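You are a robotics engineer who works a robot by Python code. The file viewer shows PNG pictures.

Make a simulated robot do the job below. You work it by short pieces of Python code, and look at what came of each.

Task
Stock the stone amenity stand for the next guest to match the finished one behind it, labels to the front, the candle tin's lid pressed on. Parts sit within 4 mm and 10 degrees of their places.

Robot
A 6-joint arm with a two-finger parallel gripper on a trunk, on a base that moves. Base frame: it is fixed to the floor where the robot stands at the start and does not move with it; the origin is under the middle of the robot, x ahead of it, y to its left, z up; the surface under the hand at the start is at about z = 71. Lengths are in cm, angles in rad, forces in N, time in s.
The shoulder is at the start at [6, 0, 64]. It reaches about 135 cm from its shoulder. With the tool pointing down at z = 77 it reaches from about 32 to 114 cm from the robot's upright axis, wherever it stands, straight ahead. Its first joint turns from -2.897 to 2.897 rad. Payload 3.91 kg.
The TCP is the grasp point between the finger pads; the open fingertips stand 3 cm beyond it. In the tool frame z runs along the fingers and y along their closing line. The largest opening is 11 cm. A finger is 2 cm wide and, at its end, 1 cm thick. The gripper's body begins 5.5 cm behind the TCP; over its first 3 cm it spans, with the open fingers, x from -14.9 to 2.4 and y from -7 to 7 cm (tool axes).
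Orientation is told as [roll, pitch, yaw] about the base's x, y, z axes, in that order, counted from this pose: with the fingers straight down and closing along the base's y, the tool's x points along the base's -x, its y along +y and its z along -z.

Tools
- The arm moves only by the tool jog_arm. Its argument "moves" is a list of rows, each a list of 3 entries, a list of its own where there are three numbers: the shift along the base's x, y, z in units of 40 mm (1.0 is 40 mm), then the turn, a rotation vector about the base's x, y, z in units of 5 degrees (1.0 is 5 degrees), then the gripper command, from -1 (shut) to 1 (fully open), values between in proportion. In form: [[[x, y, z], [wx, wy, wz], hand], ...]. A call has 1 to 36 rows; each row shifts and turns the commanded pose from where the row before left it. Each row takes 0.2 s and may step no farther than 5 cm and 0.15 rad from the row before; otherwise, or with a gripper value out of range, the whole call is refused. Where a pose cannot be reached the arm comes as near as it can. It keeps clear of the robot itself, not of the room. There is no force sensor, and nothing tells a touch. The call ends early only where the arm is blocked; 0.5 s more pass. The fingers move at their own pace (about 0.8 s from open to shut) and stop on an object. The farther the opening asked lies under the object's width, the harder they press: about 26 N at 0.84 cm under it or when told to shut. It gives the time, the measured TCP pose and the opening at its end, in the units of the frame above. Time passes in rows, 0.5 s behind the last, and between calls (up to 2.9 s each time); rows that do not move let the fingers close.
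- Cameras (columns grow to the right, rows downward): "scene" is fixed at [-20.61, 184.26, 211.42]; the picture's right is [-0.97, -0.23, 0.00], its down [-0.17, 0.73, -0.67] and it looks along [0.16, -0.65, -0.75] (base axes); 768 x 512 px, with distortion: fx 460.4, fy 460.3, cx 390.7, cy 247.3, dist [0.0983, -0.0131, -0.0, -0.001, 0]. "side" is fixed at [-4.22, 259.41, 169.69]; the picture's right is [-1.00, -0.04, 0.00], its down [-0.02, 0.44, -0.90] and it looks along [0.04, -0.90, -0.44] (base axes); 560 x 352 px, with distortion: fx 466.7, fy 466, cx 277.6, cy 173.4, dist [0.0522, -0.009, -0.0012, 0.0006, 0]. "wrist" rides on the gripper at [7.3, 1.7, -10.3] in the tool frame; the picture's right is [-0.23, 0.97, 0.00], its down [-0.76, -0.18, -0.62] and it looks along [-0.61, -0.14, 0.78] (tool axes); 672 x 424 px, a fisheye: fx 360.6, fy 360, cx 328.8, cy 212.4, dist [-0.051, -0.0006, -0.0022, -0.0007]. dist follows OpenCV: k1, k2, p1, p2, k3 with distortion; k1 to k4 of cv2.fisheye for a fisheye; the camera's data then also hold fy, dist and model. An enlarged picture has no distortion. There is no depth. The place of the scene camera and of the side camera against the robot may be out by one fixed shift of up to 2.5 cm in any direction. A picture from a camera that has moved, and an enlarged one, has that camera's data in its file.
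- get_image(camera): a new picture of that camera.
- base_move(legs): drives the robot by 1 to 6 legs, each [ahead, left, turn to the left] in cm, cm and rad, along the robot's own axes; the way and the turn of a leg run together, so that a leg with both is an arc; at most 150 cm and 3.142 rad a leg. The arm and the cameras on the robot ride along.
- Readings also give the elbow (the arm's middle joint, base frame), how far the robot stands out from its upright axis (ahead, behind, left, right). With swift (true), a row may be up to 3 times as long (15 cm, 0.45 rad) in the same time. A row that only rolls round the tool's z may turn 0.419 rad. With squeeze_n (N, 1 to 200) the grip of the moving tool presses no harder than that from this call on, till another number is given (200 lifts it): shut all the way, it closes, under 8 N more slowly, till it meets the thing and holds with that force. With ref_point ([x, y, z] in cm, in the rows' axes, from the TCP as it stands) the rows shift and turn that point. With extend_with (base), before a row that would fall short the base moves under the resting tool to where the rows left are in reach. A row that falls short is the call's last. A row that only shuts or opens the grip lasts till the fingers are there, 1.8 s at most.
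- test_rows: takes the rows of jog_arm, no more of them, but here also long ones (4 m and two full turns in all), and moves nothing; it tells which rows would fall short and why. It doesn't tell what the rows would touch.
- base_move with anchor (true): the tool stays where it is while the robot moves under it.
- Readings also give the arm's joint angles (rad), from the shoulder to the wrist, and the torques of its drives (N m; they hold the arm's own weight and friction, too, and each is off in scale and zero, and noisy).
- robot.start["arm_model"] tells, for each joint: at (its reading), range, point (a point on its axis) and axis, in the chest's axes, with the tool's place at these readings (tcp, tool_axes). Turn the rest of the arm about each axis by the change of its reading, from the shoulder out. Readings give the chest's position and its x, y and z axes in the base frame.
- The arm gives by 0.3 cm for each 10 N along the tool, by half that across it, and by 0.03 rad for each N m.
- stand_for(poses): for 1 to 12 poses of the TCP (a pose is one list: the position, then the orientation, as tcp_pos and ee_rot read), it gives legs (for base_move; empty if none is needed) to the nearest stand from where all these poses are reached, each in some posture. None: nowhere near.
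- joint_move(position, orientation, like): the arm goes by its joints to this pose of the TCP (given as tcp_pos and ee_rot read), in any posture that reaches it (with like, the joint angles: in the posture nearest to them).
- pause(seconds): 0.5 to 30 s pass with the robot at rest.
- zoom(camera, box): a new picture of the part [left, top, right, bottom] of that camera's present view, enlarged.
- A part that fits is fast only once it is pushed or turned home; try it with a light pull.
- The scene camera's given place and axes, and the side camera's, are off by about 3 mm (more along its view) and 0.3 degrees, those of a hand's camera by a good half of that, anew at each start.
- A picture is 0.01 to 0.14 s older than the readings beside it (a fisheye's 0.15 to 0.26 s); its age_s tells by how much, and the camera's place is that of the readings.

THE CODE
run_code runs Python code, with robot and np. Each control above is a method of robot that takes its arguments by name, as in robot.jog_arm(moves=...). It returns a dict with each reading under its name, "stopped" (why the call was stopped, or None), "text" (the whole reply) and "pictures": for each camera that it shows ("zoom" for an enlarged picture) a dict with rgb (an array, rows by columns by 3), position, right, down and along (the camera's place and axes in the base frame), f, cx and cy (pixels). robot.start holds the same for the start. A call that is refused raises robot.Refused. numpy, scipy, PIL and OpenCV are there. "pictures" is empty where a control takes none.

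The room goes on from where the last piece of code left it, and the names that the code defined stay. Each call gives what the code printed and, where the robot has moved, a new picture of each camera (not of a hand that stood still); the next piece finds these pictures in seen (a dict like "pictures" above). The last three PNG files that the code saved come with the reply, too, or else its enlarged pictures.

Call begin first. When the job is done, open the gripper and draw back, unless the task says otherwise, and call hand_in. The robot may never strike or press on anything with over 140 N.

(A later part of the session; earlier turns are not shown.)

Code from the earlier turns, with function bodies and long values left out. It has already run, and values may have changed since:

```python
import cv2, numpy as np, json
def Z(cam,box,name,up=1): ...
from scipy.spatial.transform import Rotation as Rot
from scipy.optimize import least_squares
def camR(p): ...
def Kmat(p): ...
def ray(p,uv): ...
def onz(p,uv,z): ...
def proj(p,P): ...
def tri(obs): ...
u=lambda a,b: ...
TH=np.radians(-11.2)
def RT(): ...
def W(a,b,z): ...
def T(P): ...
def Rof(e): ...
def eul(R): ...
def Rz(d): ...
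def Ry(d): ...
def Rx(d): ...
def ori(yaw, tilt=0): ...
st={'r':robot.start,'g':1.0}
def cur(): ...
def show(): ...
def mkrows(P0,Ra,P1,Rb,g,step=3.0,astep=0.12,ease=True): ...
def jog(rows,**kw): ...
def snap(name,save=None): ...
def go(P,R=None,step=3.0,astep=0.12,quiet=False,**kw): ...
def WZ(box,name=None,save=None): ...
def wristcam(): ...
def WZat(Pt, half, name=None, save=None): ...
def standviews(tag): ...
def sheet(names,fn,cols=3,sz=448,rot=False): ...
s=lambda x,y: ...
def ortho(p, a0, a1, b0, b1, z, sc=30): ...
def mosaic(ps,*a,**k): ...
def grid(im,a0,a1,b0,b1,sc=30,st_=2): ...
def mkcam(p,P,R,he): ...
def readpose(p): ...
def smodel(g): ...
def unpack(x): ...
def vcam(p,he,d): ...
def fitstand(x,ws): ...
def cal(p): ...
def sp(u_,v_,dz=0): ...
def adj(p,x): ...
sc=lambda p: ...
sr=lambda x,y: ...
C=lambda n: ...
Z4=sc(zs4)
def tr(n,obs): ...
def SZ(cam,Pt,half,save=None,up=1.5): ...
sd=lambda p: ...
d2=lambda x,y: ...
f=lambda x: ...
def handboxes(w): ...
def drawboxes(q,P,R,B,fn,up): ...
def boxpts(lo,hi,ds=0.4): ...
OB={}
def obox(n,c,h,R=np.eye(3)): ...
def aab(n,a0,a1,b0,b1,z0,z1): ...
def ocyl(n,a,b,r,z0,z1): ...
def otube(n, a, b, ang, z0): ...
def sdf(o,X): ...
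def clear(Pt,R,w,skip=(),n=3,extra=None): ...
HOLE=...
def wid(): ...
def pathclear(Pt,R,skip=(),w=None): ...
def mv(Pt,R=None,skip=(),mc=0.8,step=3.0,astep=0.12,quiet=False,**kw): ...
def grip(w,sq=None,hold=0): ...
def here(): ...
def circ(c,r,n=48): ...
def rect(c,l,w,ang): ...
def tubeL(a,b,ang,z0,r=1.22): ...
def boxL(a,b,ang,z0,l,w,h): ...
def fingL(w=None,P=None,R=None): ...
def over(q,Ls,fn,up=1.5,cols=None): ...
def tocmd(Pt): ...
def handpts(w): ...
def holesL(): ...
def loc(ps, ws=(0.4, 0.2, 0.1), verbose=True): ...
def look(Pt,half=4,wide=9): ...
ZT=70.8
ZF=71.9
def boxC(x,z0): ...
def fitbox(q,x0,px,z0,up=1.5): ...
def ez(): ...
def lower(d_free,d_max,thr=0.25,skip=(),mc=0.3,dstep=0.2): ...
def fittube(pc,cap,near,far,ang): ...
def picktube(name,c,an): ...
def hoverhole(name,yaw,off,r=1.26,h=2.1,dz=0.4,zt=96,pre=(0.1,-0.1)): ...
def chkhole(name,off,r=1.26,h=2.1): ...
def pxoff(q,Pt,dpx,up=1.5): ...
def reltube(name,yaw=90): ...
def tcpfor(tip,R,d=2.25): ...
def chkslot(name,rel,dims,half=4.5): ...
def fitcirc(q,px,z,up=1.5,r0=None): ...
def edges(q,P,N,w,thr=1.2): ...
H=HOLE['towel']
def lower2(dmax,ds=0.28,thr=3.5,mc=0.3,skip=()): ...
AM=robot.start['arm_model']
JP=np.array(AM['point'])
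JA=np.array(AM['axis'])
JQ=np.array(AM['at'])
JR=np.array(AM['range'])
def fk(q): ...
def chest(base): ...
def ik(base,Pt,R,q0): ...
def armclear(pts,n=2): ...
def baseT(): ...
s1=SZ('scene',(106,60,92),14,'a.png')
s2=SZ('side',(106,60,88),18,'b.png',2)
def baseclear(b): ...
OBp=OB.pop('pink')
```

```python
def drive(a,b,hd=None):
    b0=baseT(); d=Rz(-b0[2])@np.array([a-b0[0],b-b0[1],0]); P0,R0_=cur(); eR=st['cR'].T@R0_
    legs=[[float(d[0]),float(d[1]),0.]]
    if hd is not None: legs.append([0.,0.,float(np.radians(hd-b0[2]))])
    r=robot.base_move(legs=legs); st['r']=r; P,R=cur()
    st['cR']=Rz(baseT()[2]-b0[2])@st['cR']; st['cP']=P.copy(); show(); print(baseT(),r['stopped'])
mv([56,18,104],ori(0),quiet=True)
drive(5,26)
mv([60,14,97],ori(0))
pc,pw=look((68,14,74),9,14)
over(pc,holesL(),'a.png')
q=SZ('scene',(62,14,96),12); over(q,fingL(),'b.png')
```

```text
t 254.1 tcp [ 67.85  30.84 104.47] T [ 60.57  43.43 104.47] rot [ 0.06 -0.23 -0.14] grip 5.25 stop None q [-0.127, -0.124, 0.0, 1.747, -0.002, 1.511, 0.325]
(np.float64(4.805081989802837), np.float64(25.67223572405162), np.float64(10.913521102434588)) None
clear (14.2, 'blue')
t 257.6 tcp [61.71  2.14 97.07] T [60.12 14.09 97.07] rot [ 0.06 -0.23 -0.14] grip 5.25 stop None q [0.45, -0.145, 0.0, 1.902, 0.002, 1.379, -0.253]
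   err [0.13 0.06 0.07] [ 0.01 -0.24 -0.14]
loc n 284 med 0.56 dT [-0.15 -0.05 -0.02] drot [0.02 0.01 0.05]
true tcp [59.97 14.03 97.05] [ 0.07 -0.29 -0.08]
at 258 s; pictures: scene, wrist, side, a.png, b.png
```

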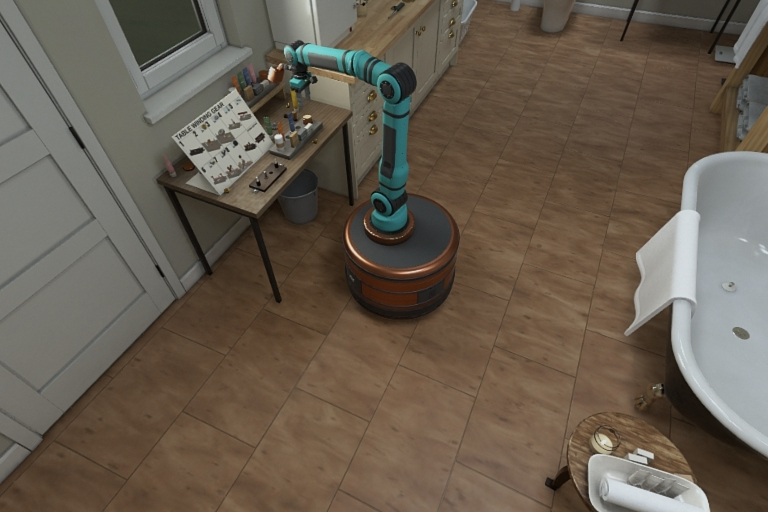

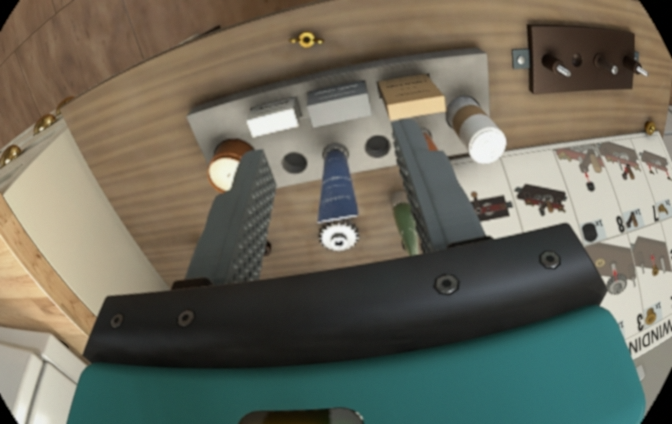

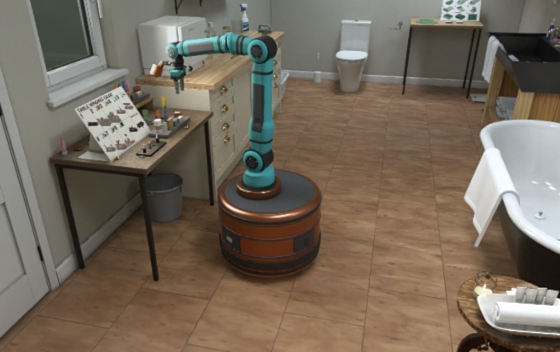

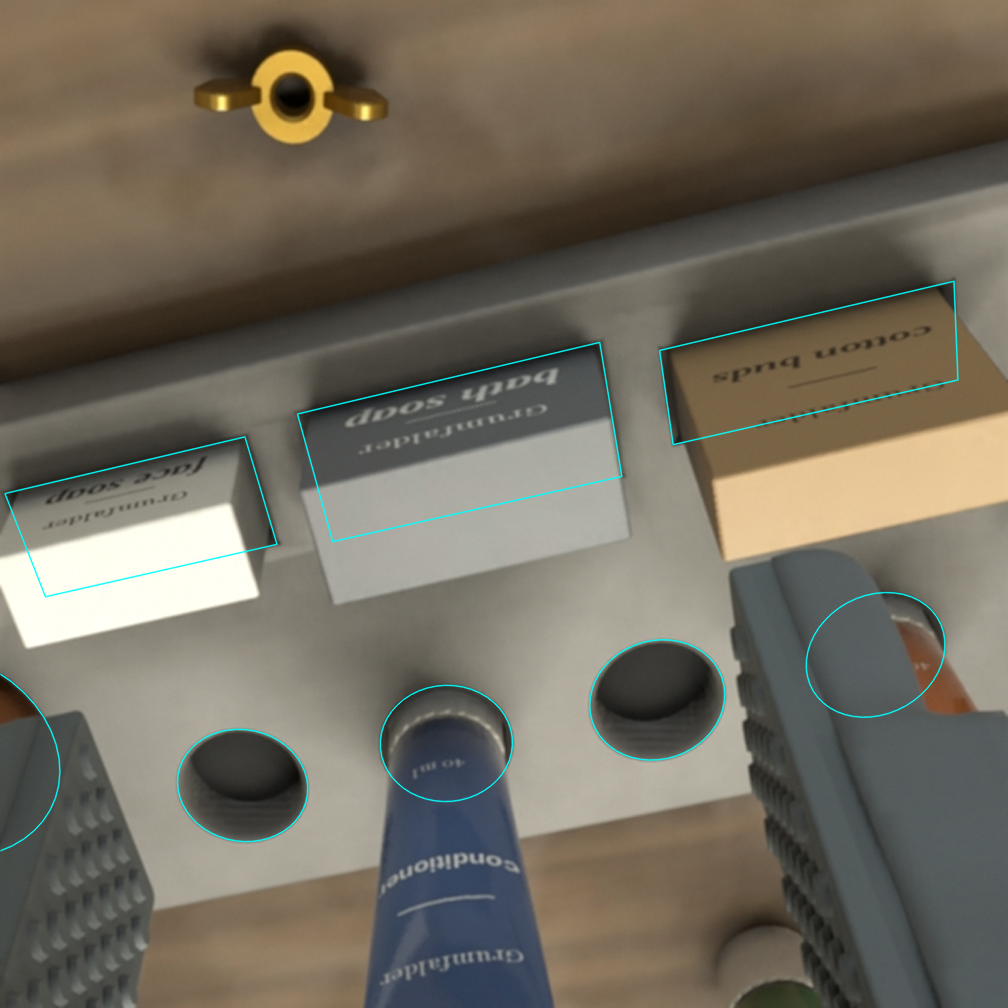

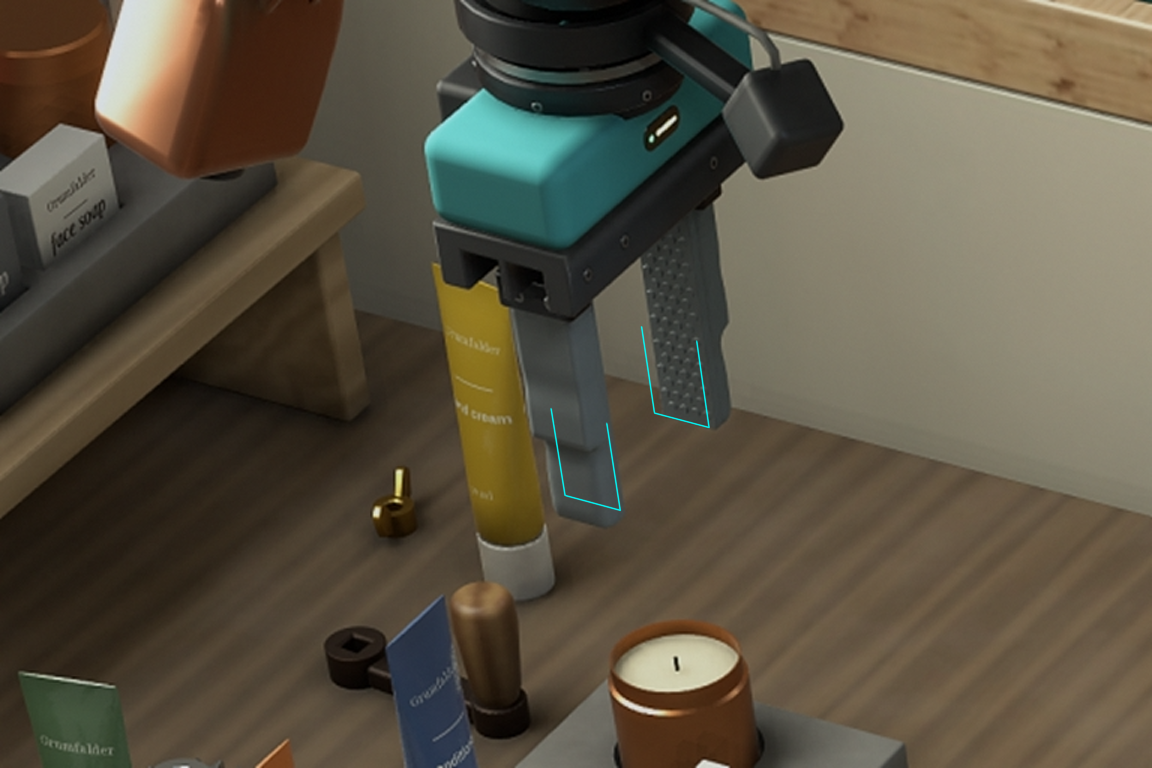

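```python
grip(3.2)
mv([64,12,98],ori(-90),quiet=True)
mv([68,14,98],ori(-164.6),quiet=True)
mv([81.3,18.1,95],quiet=True)
mv([81.3,18.1,87.8],step=1.5)
p=WZat((81.3,18.1,78),5.5,'g1'); pc=cal(p)
over(pc,tubeL(81.3,18.1,15.4,ZT,1.26)+fingL(wid(),*readpose(p))+[np.array([[76.96,22.14,70.9],[91.93,22.14,97.2]])],'a.png')
q=SZ('scene',(84,18,88),13,'b.png')
```

```text
grip 3.28
clear (1.6, 'sign')
t 268.7 tcp [83.4   2.01 87.74] T [81.42 18.17 87.74] rot [  -0.11   -0.29 -164.7 ] grip 3.28 stop None q [0.316, 0.218, 0.0, 1.662, -0.002, 1.262, 2.754]
   err [ 0.13  0.05 -0.06] [ 0.09  0.29 -0.1 ]
at 269 s; pictures: scene, wrist, side, a.png, b.png
```

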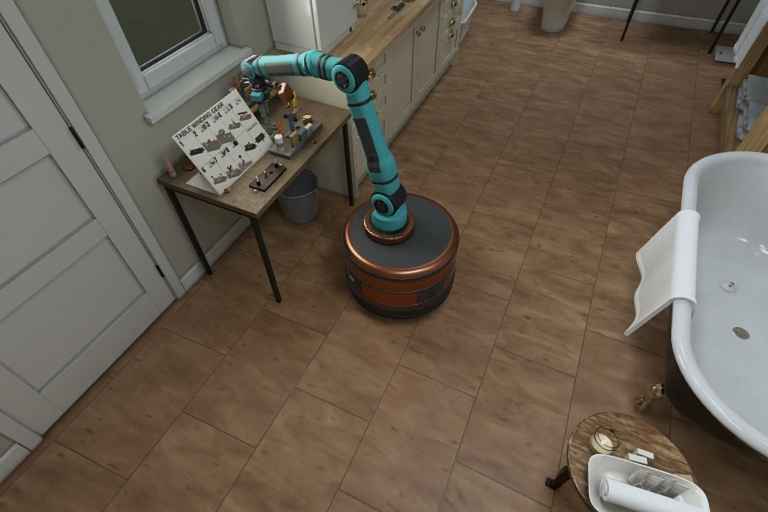

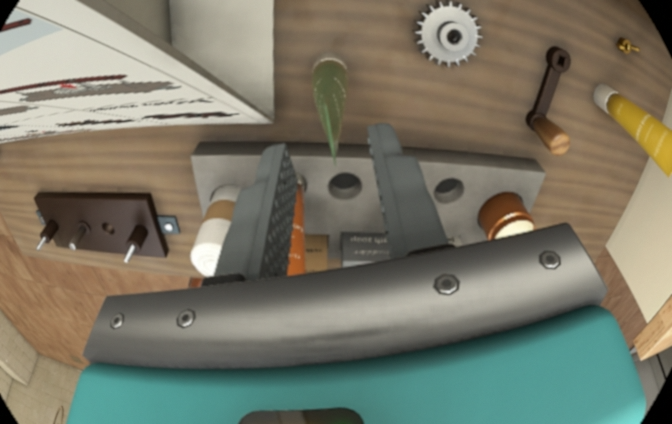

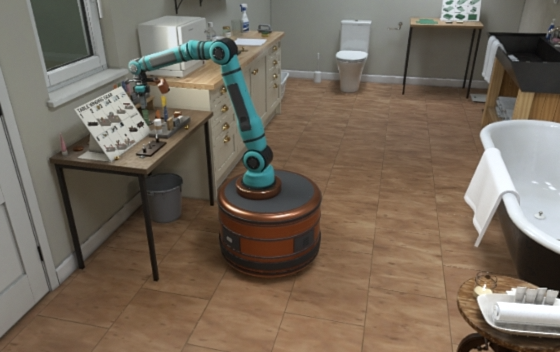

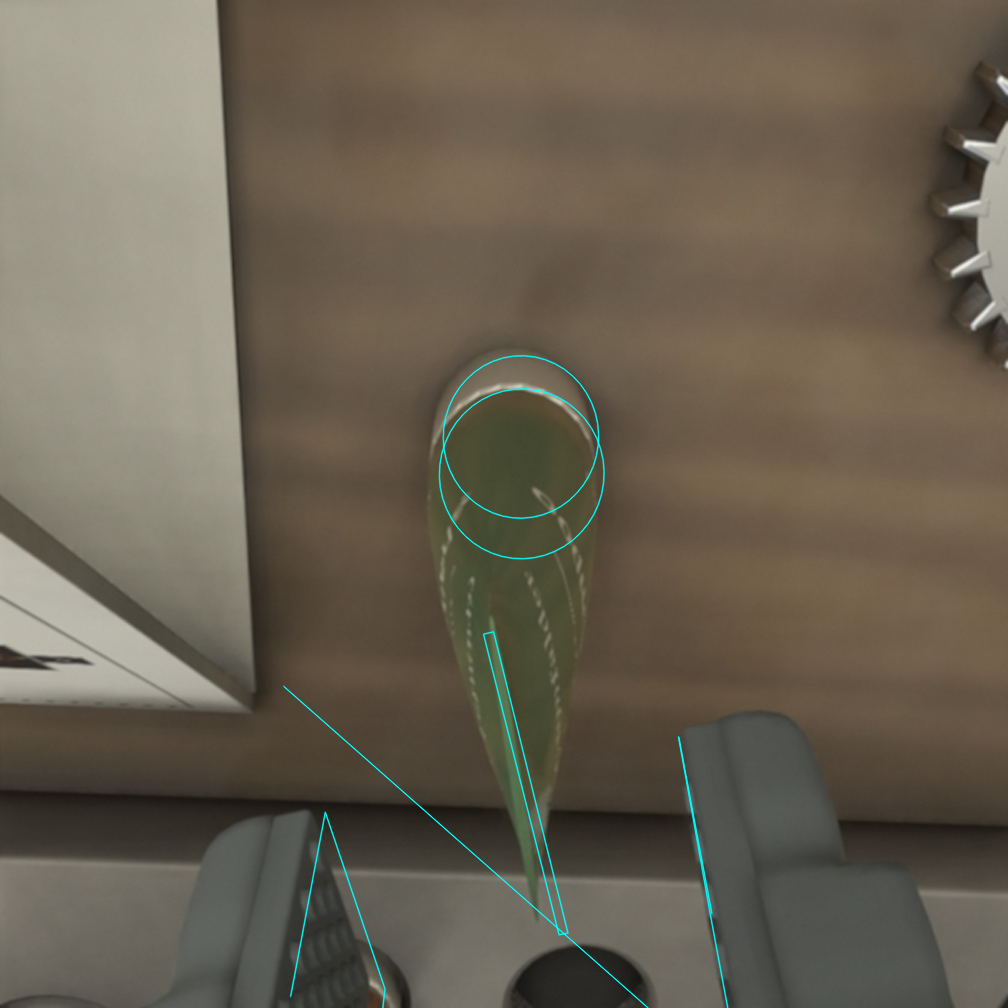

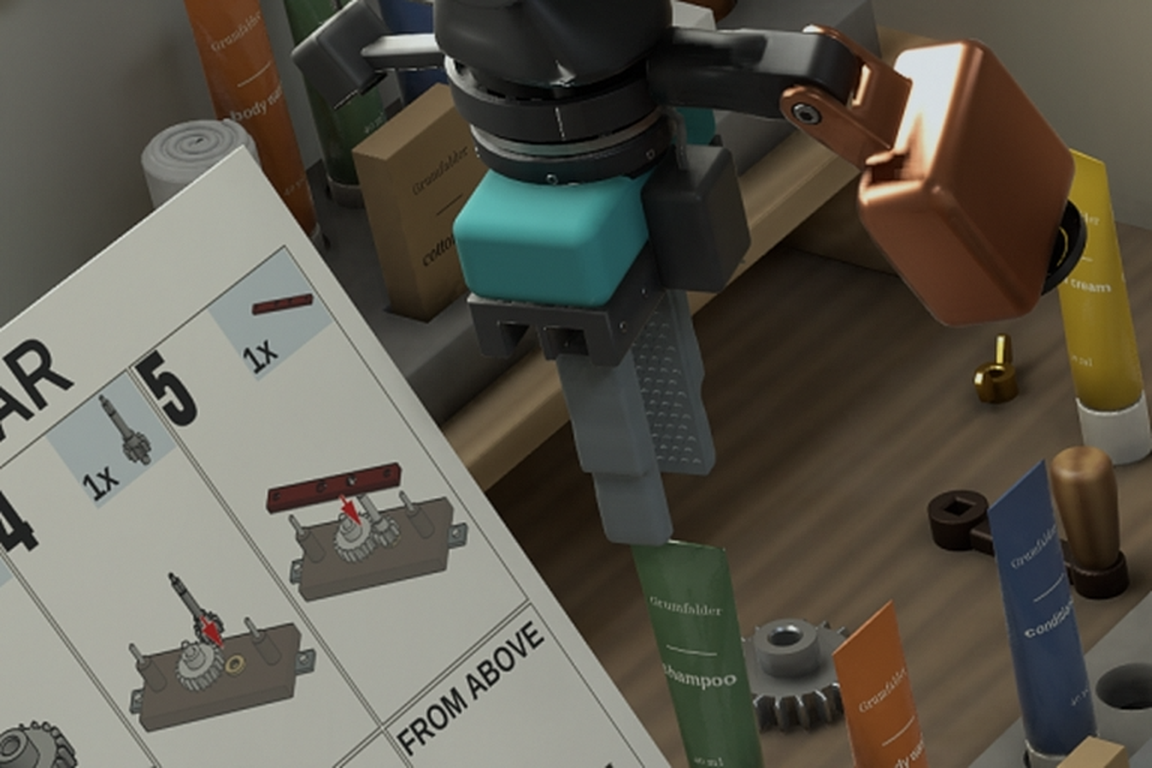

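```python
c,an=fittube(pc,(513,349),(491,617),(537,920),-169.5)
print(T(onz(pc,u(255,692),ZT+0.3)))
obox('sign',[84.45,43.6,84.05],[0.3,21.15,15.25],Ry(29.5))
off=picktube('green',c,an)
mv(here()*[1,1,0]+[0,0,97.5],quiet=True,step=2.0)
mv([74,16,98],quiet=True,step=2.0)
H=HOLE['green']; print(clear([H[0],H[1],82.5],ori(-90),3.6,[],4))
hoverhole('green',-90,off,zt=98,dz=0.4,pre=(0,0))
```

```text
[81.41 18.05 70.8 ] [81.43 18.23 82.95] -169.70240293652844 3.4346484281751604
[76.91 22.62 71.1 ]
clear (1.2, 'sign')
t 271.0 tcp [83.25  1.66 81.14] T [81.34 17.8  81.14] rot [  -0.11   -0.34 -169.58] grip 3.28 stop None q [0.321, 0.25, 0.0, 1.745, 0.0, 1.15, 2.833]
   err [-0.01 -0.23 -0.06] [0.12 0.34 0.12]
grip 2.63
grip 1.73
[(2.2, 'blue'), (2.2, 'orange'), (2.9, 'buds'), (3.6, 'bath')]
clear (1.8, 'blue')
t 284.2 tcp [73.63  2.48 83.89] T [71.75 16.73 83.89] rot [ -0.17  -0.17 -90.33] grip 1.73 stop None q [0.358, 0.086, 0.0, 1.904, -0.003, 1.15, 1.414]
   err [ 0.14  0.14 -0.17] [-0.13  0.2  -0.33]
loc n 100 med 0.33 dT [ 0.07 -0.03  0.02] drot [-0.12  0.04  0.11]
true tcp [71.82 16.7  83.91] [ -0.17  -0.29 -90.13]
zb 73.55545360984479
at 284 s; pictures: scene, wrist, side, a.png, b.png
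```

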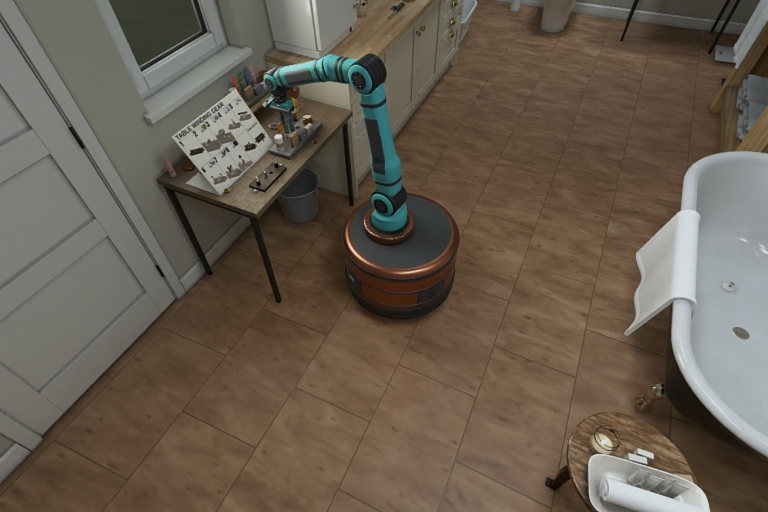

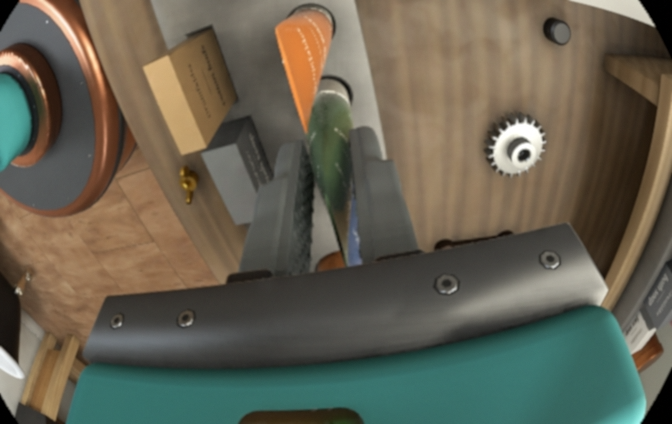

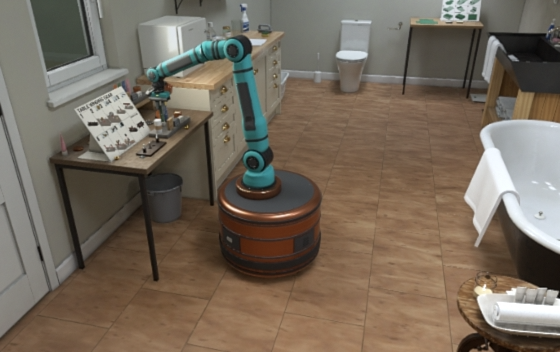

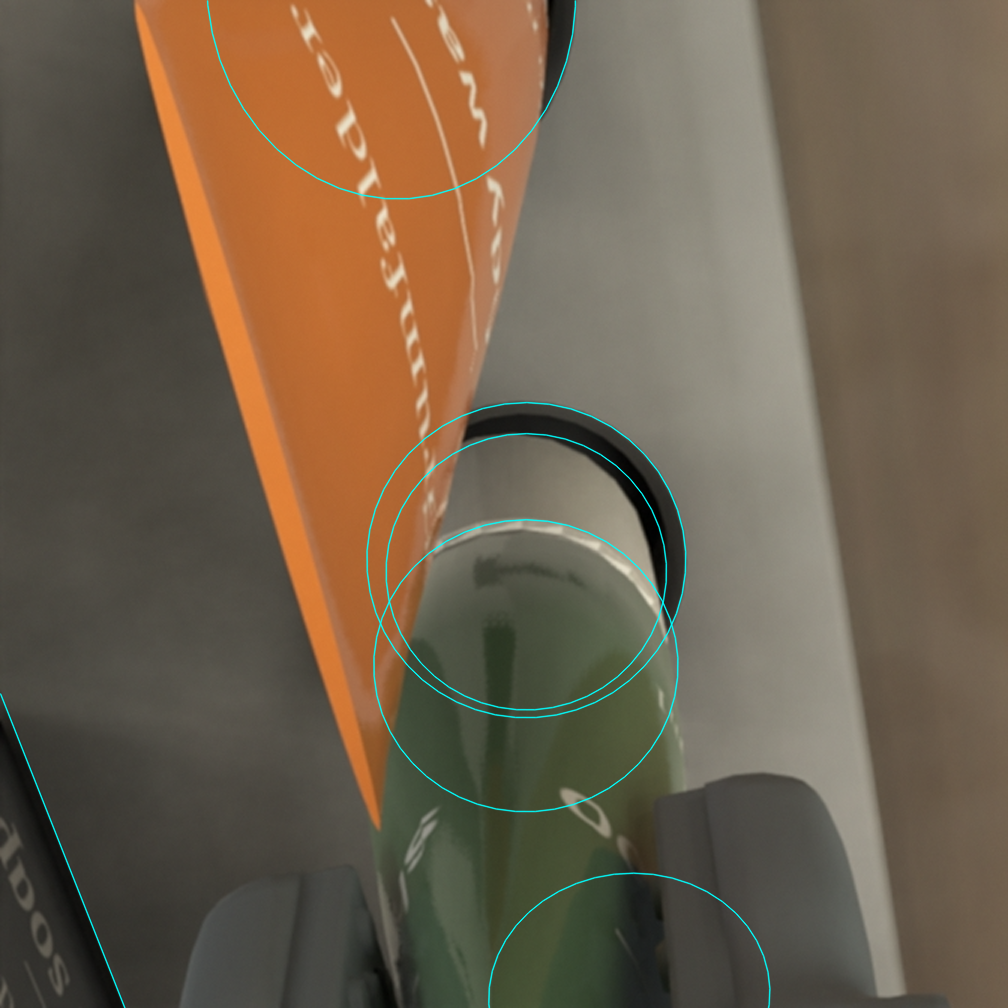

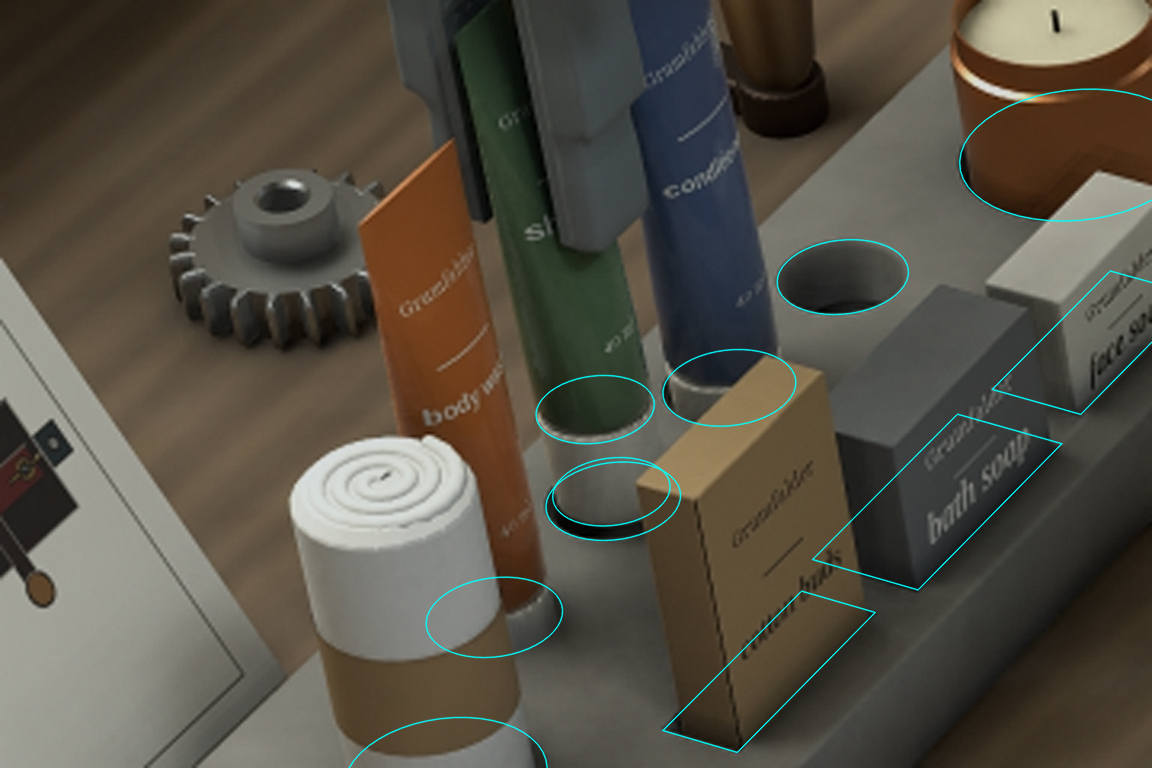

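```python
mv(here()+[0.09,0.0,0],quiet=True)
d=lower2(2.0); print(d)
if d is None or d>1.45:
    mv(here()+[0,0,0.1],quiet=True); reltube('green')
    mv(here()*[1,1,0]+[0,0,100],quiet=True)
```

```text
dz 0.28 ez -0.11 dtq -0.4
 dz 0.56 ez -0.15 dtq 0.9
 dz 0.84 ez -0.08 dtq 0.5
 dz 1.12 ez 0.04 dtq -1.1
 dz 1.40 ez -0.20 dtq -0.4
 dz 1.68 ez -0.19 dtq -0.1
 dz 1.96 ez 0.12 dtq 5.1
1.960000000000008
grip 2.25
grip 3.57
at 294 s; pictures: scene, wrist, side, c.png
```

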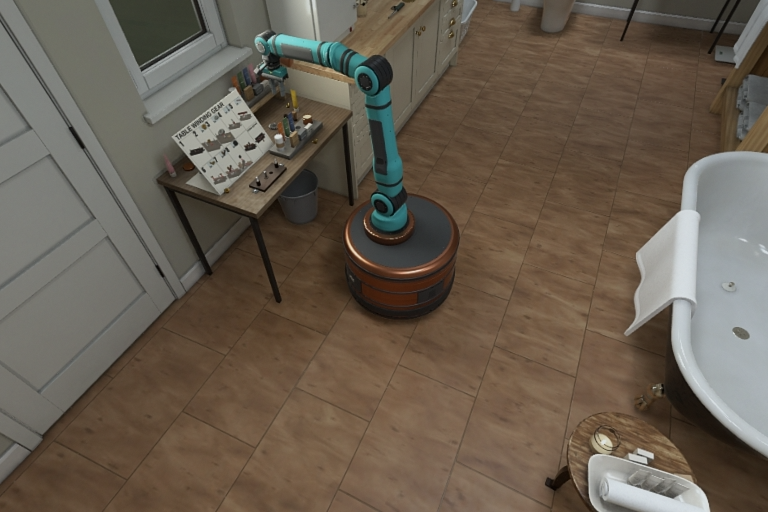

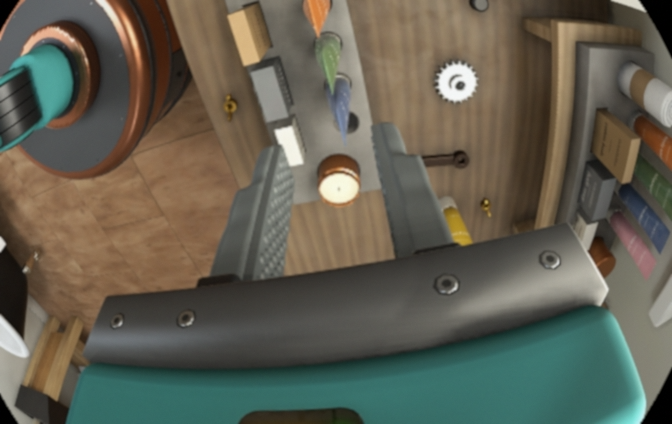

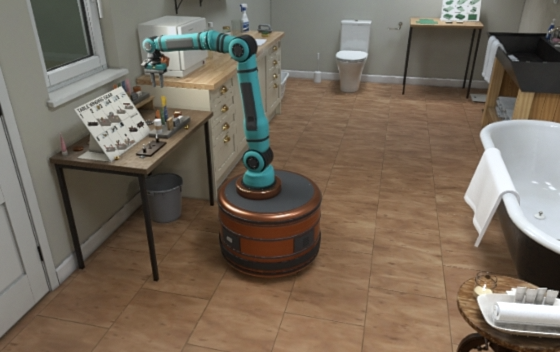

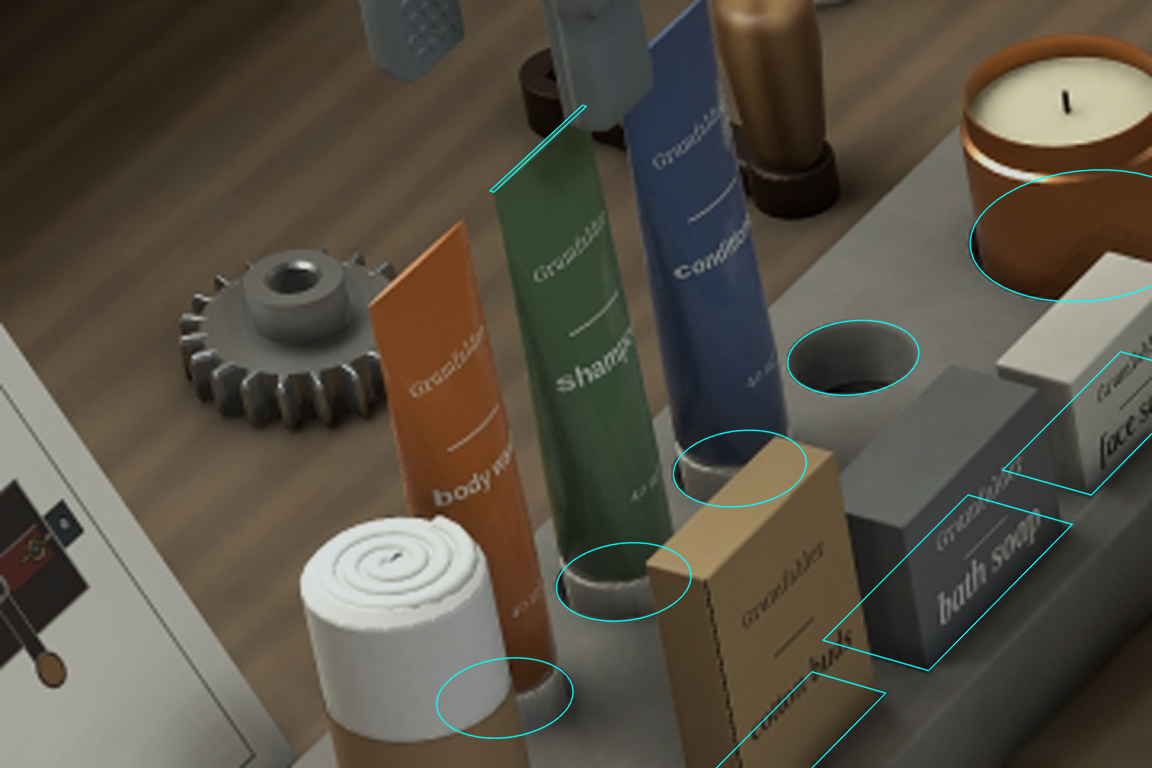

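```python
def armpath(Pt,R,n=None):
    P0=here(); Ra=st['cR']; rv=Rot.from_matrix(R@Ra.T).as_rotvec(); n=int(max(2,np.linalg.norm(np.array(Pt)-P0)/3,np.linalg.norm(rv)/0.15))
    q=st['r']['joint angles']; out=[]; Q=[]
    for s_ in np.linspace(0,1,n+1):
        q,e,pts=ik(baseT(),P0+(np.array(Pt)-P0)*s_,Rot.from_rotvec(rv*s_).as_matrix()@Ra,q); out.append(armclear(pts,1)[0]); Q.append(q)
        assert e<0.05,('unreachable',s_)
    Q=np.array(Q); assert (Q[:,[0,1,3,4,5,6]]>JR[[0,1,3,4,5,6],0]+0.03).all() and (Q[:,[0,1,3,4,5,6]]<JR[[0,1,3,4,5,6],1]-0.03).all(),('limits',Q)
    return min(out),np.abs(Q[:,5]).min()
def mva(Pt,R=None,**kw):
    R=st['cR'] if R is None else R; c,q6=armpath(Pt,R); print('arm',c,'min q6',round(q6,2))
    assert c[0]>1.0 and q6>0.25
    return mv(Pt,R,**kw)
mv([54,24,104],ori(-48),quiet=True)
drive(16,92)
Rk=ori(-48,58)
mva([80,86,98],ori(-48,20),quiet=True)
grip(4.5)
mva([93,76,84],Rk,quiet=True)
mva([97.5,70.6,83],Rk)
snap('P'); p=WZat((105.1,62.15,78),8,'p1'); pc=cal(p)
over(pc,tubeL(105.1,62.15,132,ZT,1.26)+fingL(wid(),*readpose(p))+[circ((102.06,55,ZT),2.55),circ((102.06,55,71.9),2.55)],'a.png')
q=SZ('scene',(100,66,86),18,'b.png')
```

```text
t 300.4 tcp [ 81.3   77.5  103.84] T [ 64.7   91.82 103.84] rot [ -0.06  -0.17 -47.59] grip 3.57 stop None q [0.255, -0.276, 0.0, 1.89, -0.005, 1.522, 0.782]
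(np.float64(15.501023553841677), np.float64(93.00204066999414), np.float64(12.002140913183153)) None
arm (30.8, 'wall') min q6 1.14
grip 4.47
arm (19.9, 'sign') min q6 0.63
arm (13.6, 'sign') min q6 0.56
clear (3.3, 'sign')
t 306.7 tcp [109.25  50.26  82.86] T [97.41 70.52 82.86] rot [  0.97 -58.33 -49.25] grip 4.47 stop None q [0.367, 0.216, 0.0, 1.95, -1.461, 0.571, 1.852]
   err [-0.11 -0.06 -0.14] [-0.02 -0.61 -0.42]
at 307 s; pictures: scene, wrist, side, a.png, b.png
```

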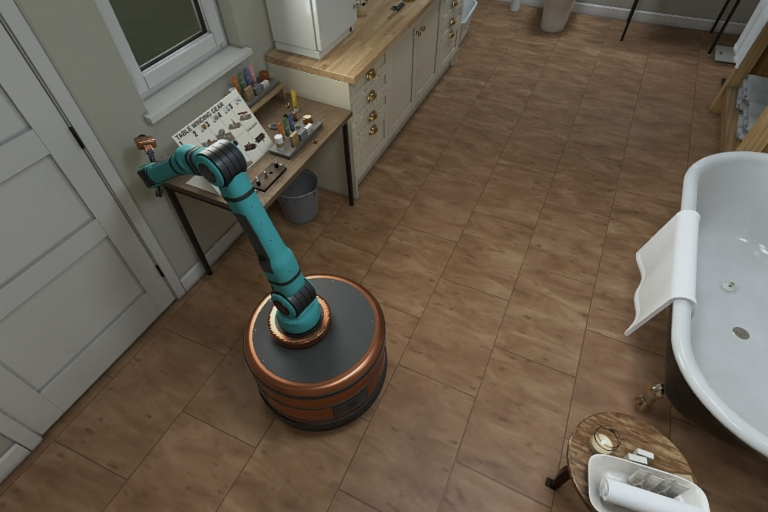

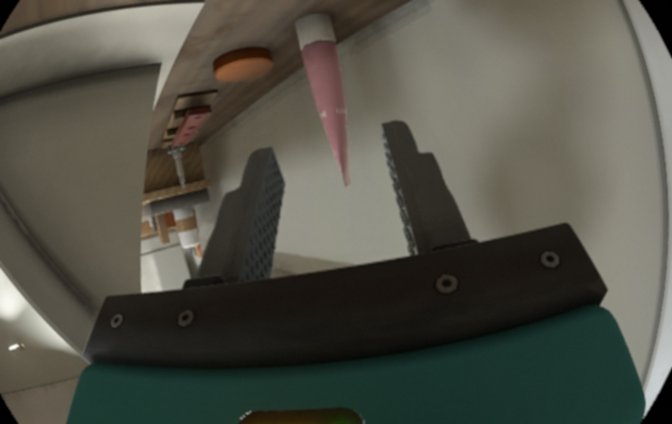

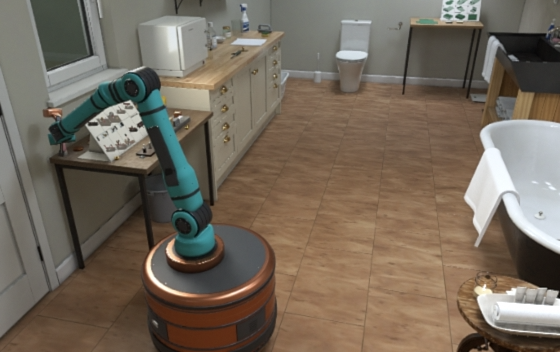

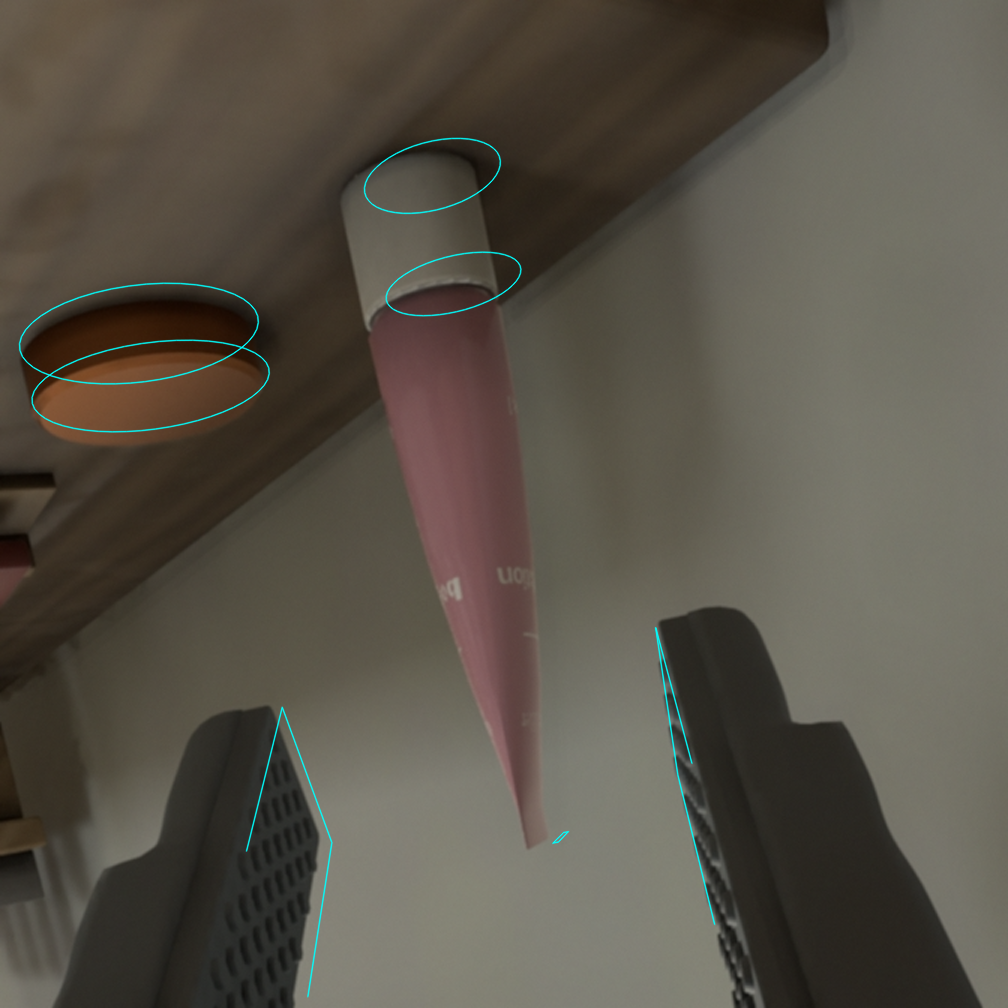

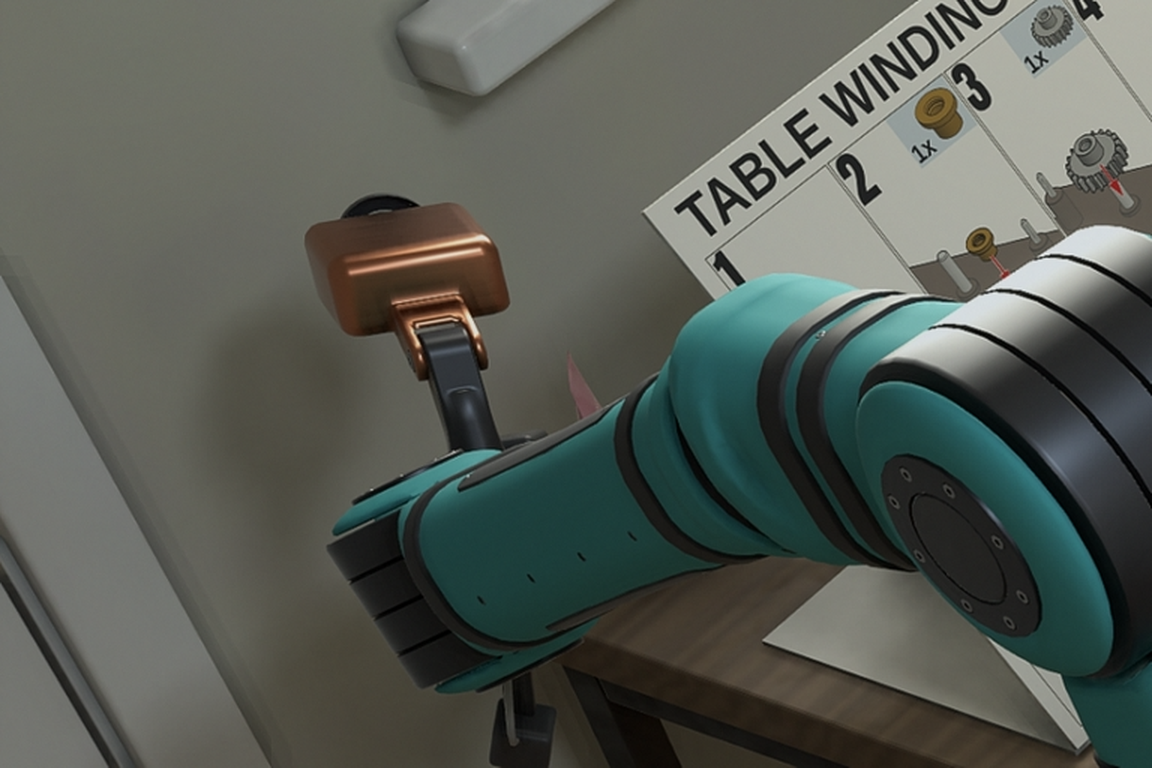

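```python
pc1=pc
mva([98,70,90],ori(-47,50))
p=WZat((105.1,62.15,78),8,'p2'); pc=cal(p)
over(pc,tubeL(104.9,61.8,134,ZT,1.26)+fingL(wid(),*readpose(p))+[circ((102.3,54.5,ZT),2.5),circ((102.3,54.5,71.9),2.5)],'a.png')
p3=cal(WZat((105,62,82.5),2.5,'p3')); over(p3,tubeL(104.9,61.8,134,ZT,1.26),'b.png')
```

```text
arm (12.7, 'sign') min q6 0.56
clear (2.4, 'sign')
t 308.1 tcp [109.77  49.68  90.01] T [98.03 70.05 90.01] rot [  0.34 -50.36 -47.53] grip 4.47 stop None q [0.391, 0.178, 0.0, 1.813, -0.953, 0.595, 1.307]
   err [0.04 0.05 0.01] [-0.19 -0.38 -0.26]
at 308 s; pictures: scene, wrist, side, a.png, b.png
```

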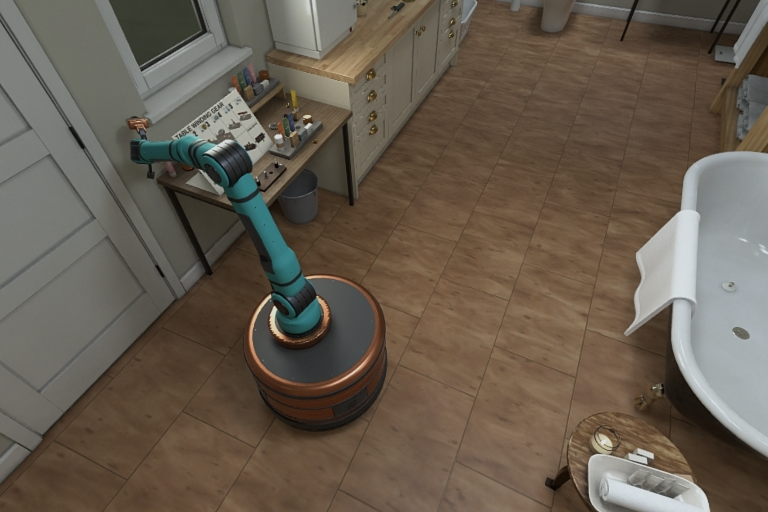

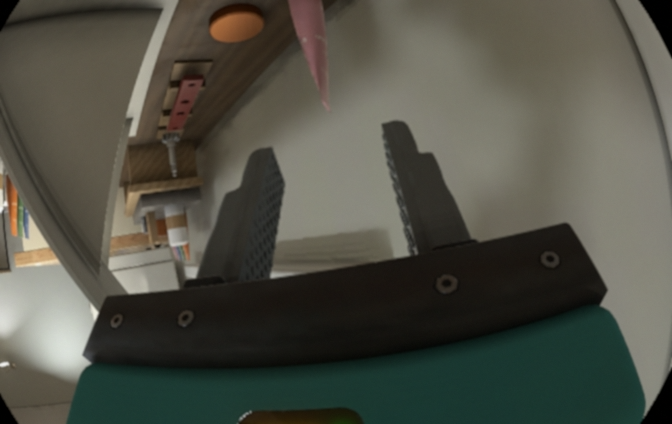

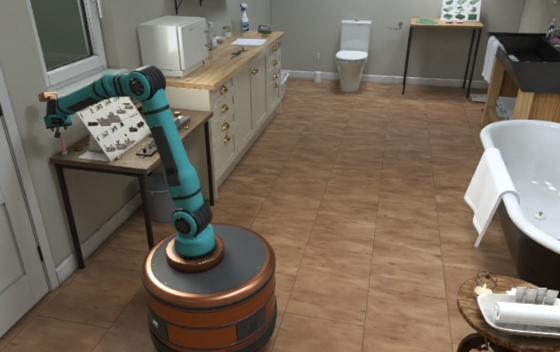

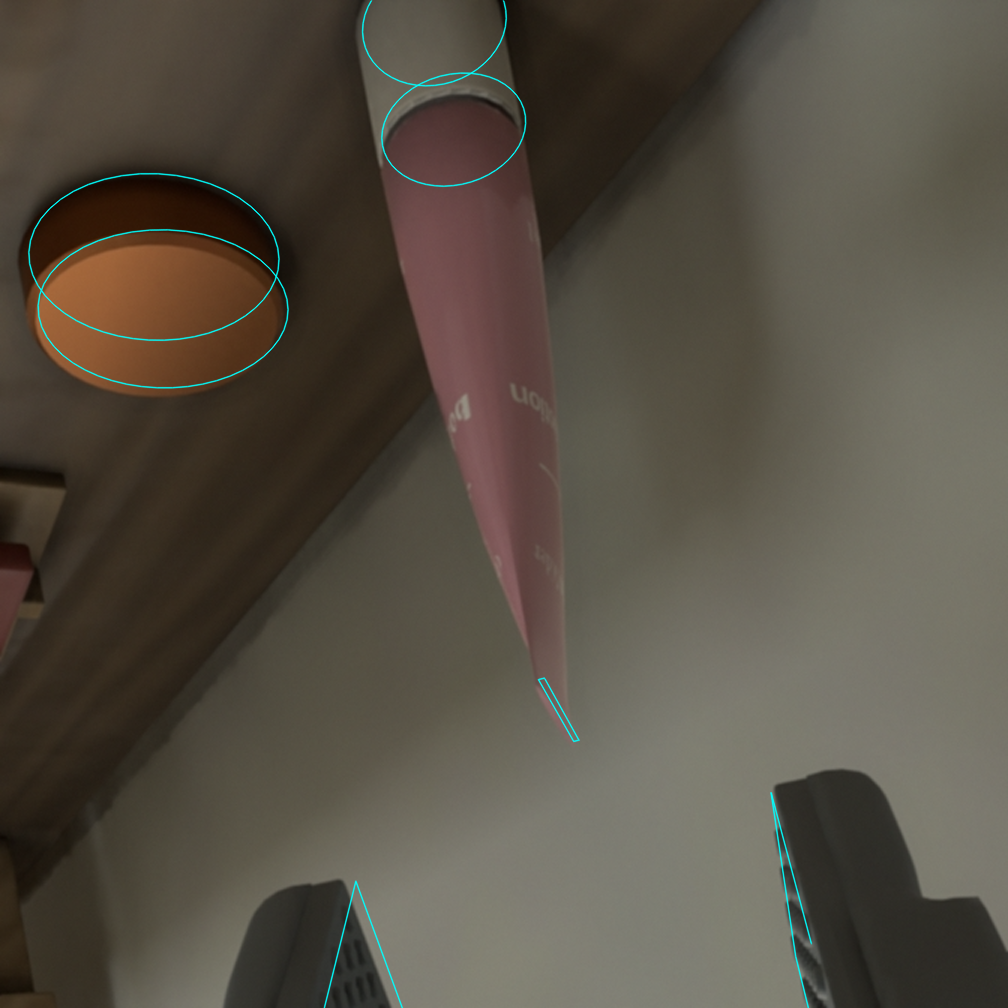

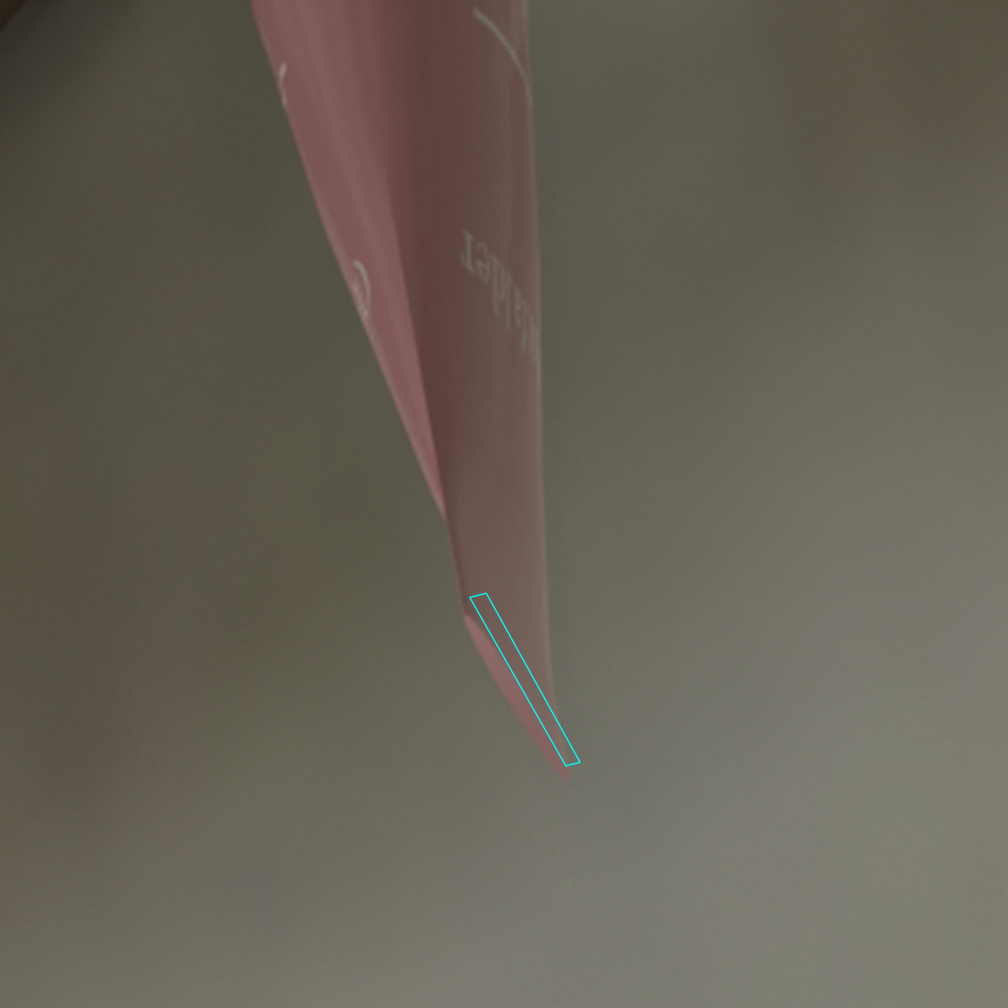

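```python
n_=tr('n',[(pc1,u(527,850)),(p3,u(464,614))]); f_=tr('f',[(pc1,u(547,839)),(p3,u(567,777))])
print((n_+f_)/2,np.degrees(np.arctan2(*(f_-n_)[1::-1])),np.linalg.norm(f_-n_))
print(fitcirc(pc1,[(342,200),(360,174),(400,157),(440,150),(470,160)],ZT,r0=1.26))
print(fitcirc(pc,[(26,315),(60,258),(150,231),(240,252),(283,320),(240,378),(150,397),(60,370)],71.95))
cP=np.array([104.95,61.7]); an=-45.5; hd=(Rz(an)@[1,0,0])
otube('pink',cP[0],cP[1],an,ZT)
Rk=ori(an,58); Pk=np.r_[cP,78.4]+0.2*hd-RT().T@Rk@[1,0,3]; print(Pk,clear(Pk,Rk,4,['pink'],4))
mva(Pk-6*hd+[0,0,0.5],Rk,step=2)
p=WZat((cP[0],cP[1],78),7,'p4'); pc=cal(p)
over(pc,tubeL(cP[0],cP[1],an,ZT,1.26)+fingL(wid(),*readpose(p)),'a.png')
```

```text
n [103.68  62.91  83.05] [0.0, 0.0]
f [106.06  60.5   83.08] [0.02, 0.02]
[104.87  61.7   83.07] -45.362201928929025 3.3922320022600796
(array([104.91,  61.7 ,   1.26]), np.float64(0.04314718335223788))
(array([102.2 ,  54.32,   2.62]), np.float64(0.05483761927427633))
[103.68  62.99  80.84] [(3.3, 'wall'), (3.8, 'sill'), (3.9, 'gusset'), (4.3, 'pink')]
arm (9.5, 'sign') min q6 0.48
clear (2.2, 'sign')
t 310.0 tcp [110.4   46.53  81.36] T [99.26 67.09 81.36] rot [  0.57 -58.21 -46.27] grip 4.47 stop None q [0.419, 0.258, 0.0, 1.923, -1.525, 0.485, 1.861]
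   err [-0.25 -0.14  0.02] [-0.01 -0.37 -0.28]
at 310 s; pictures: scene, wrist, side, a.png
```

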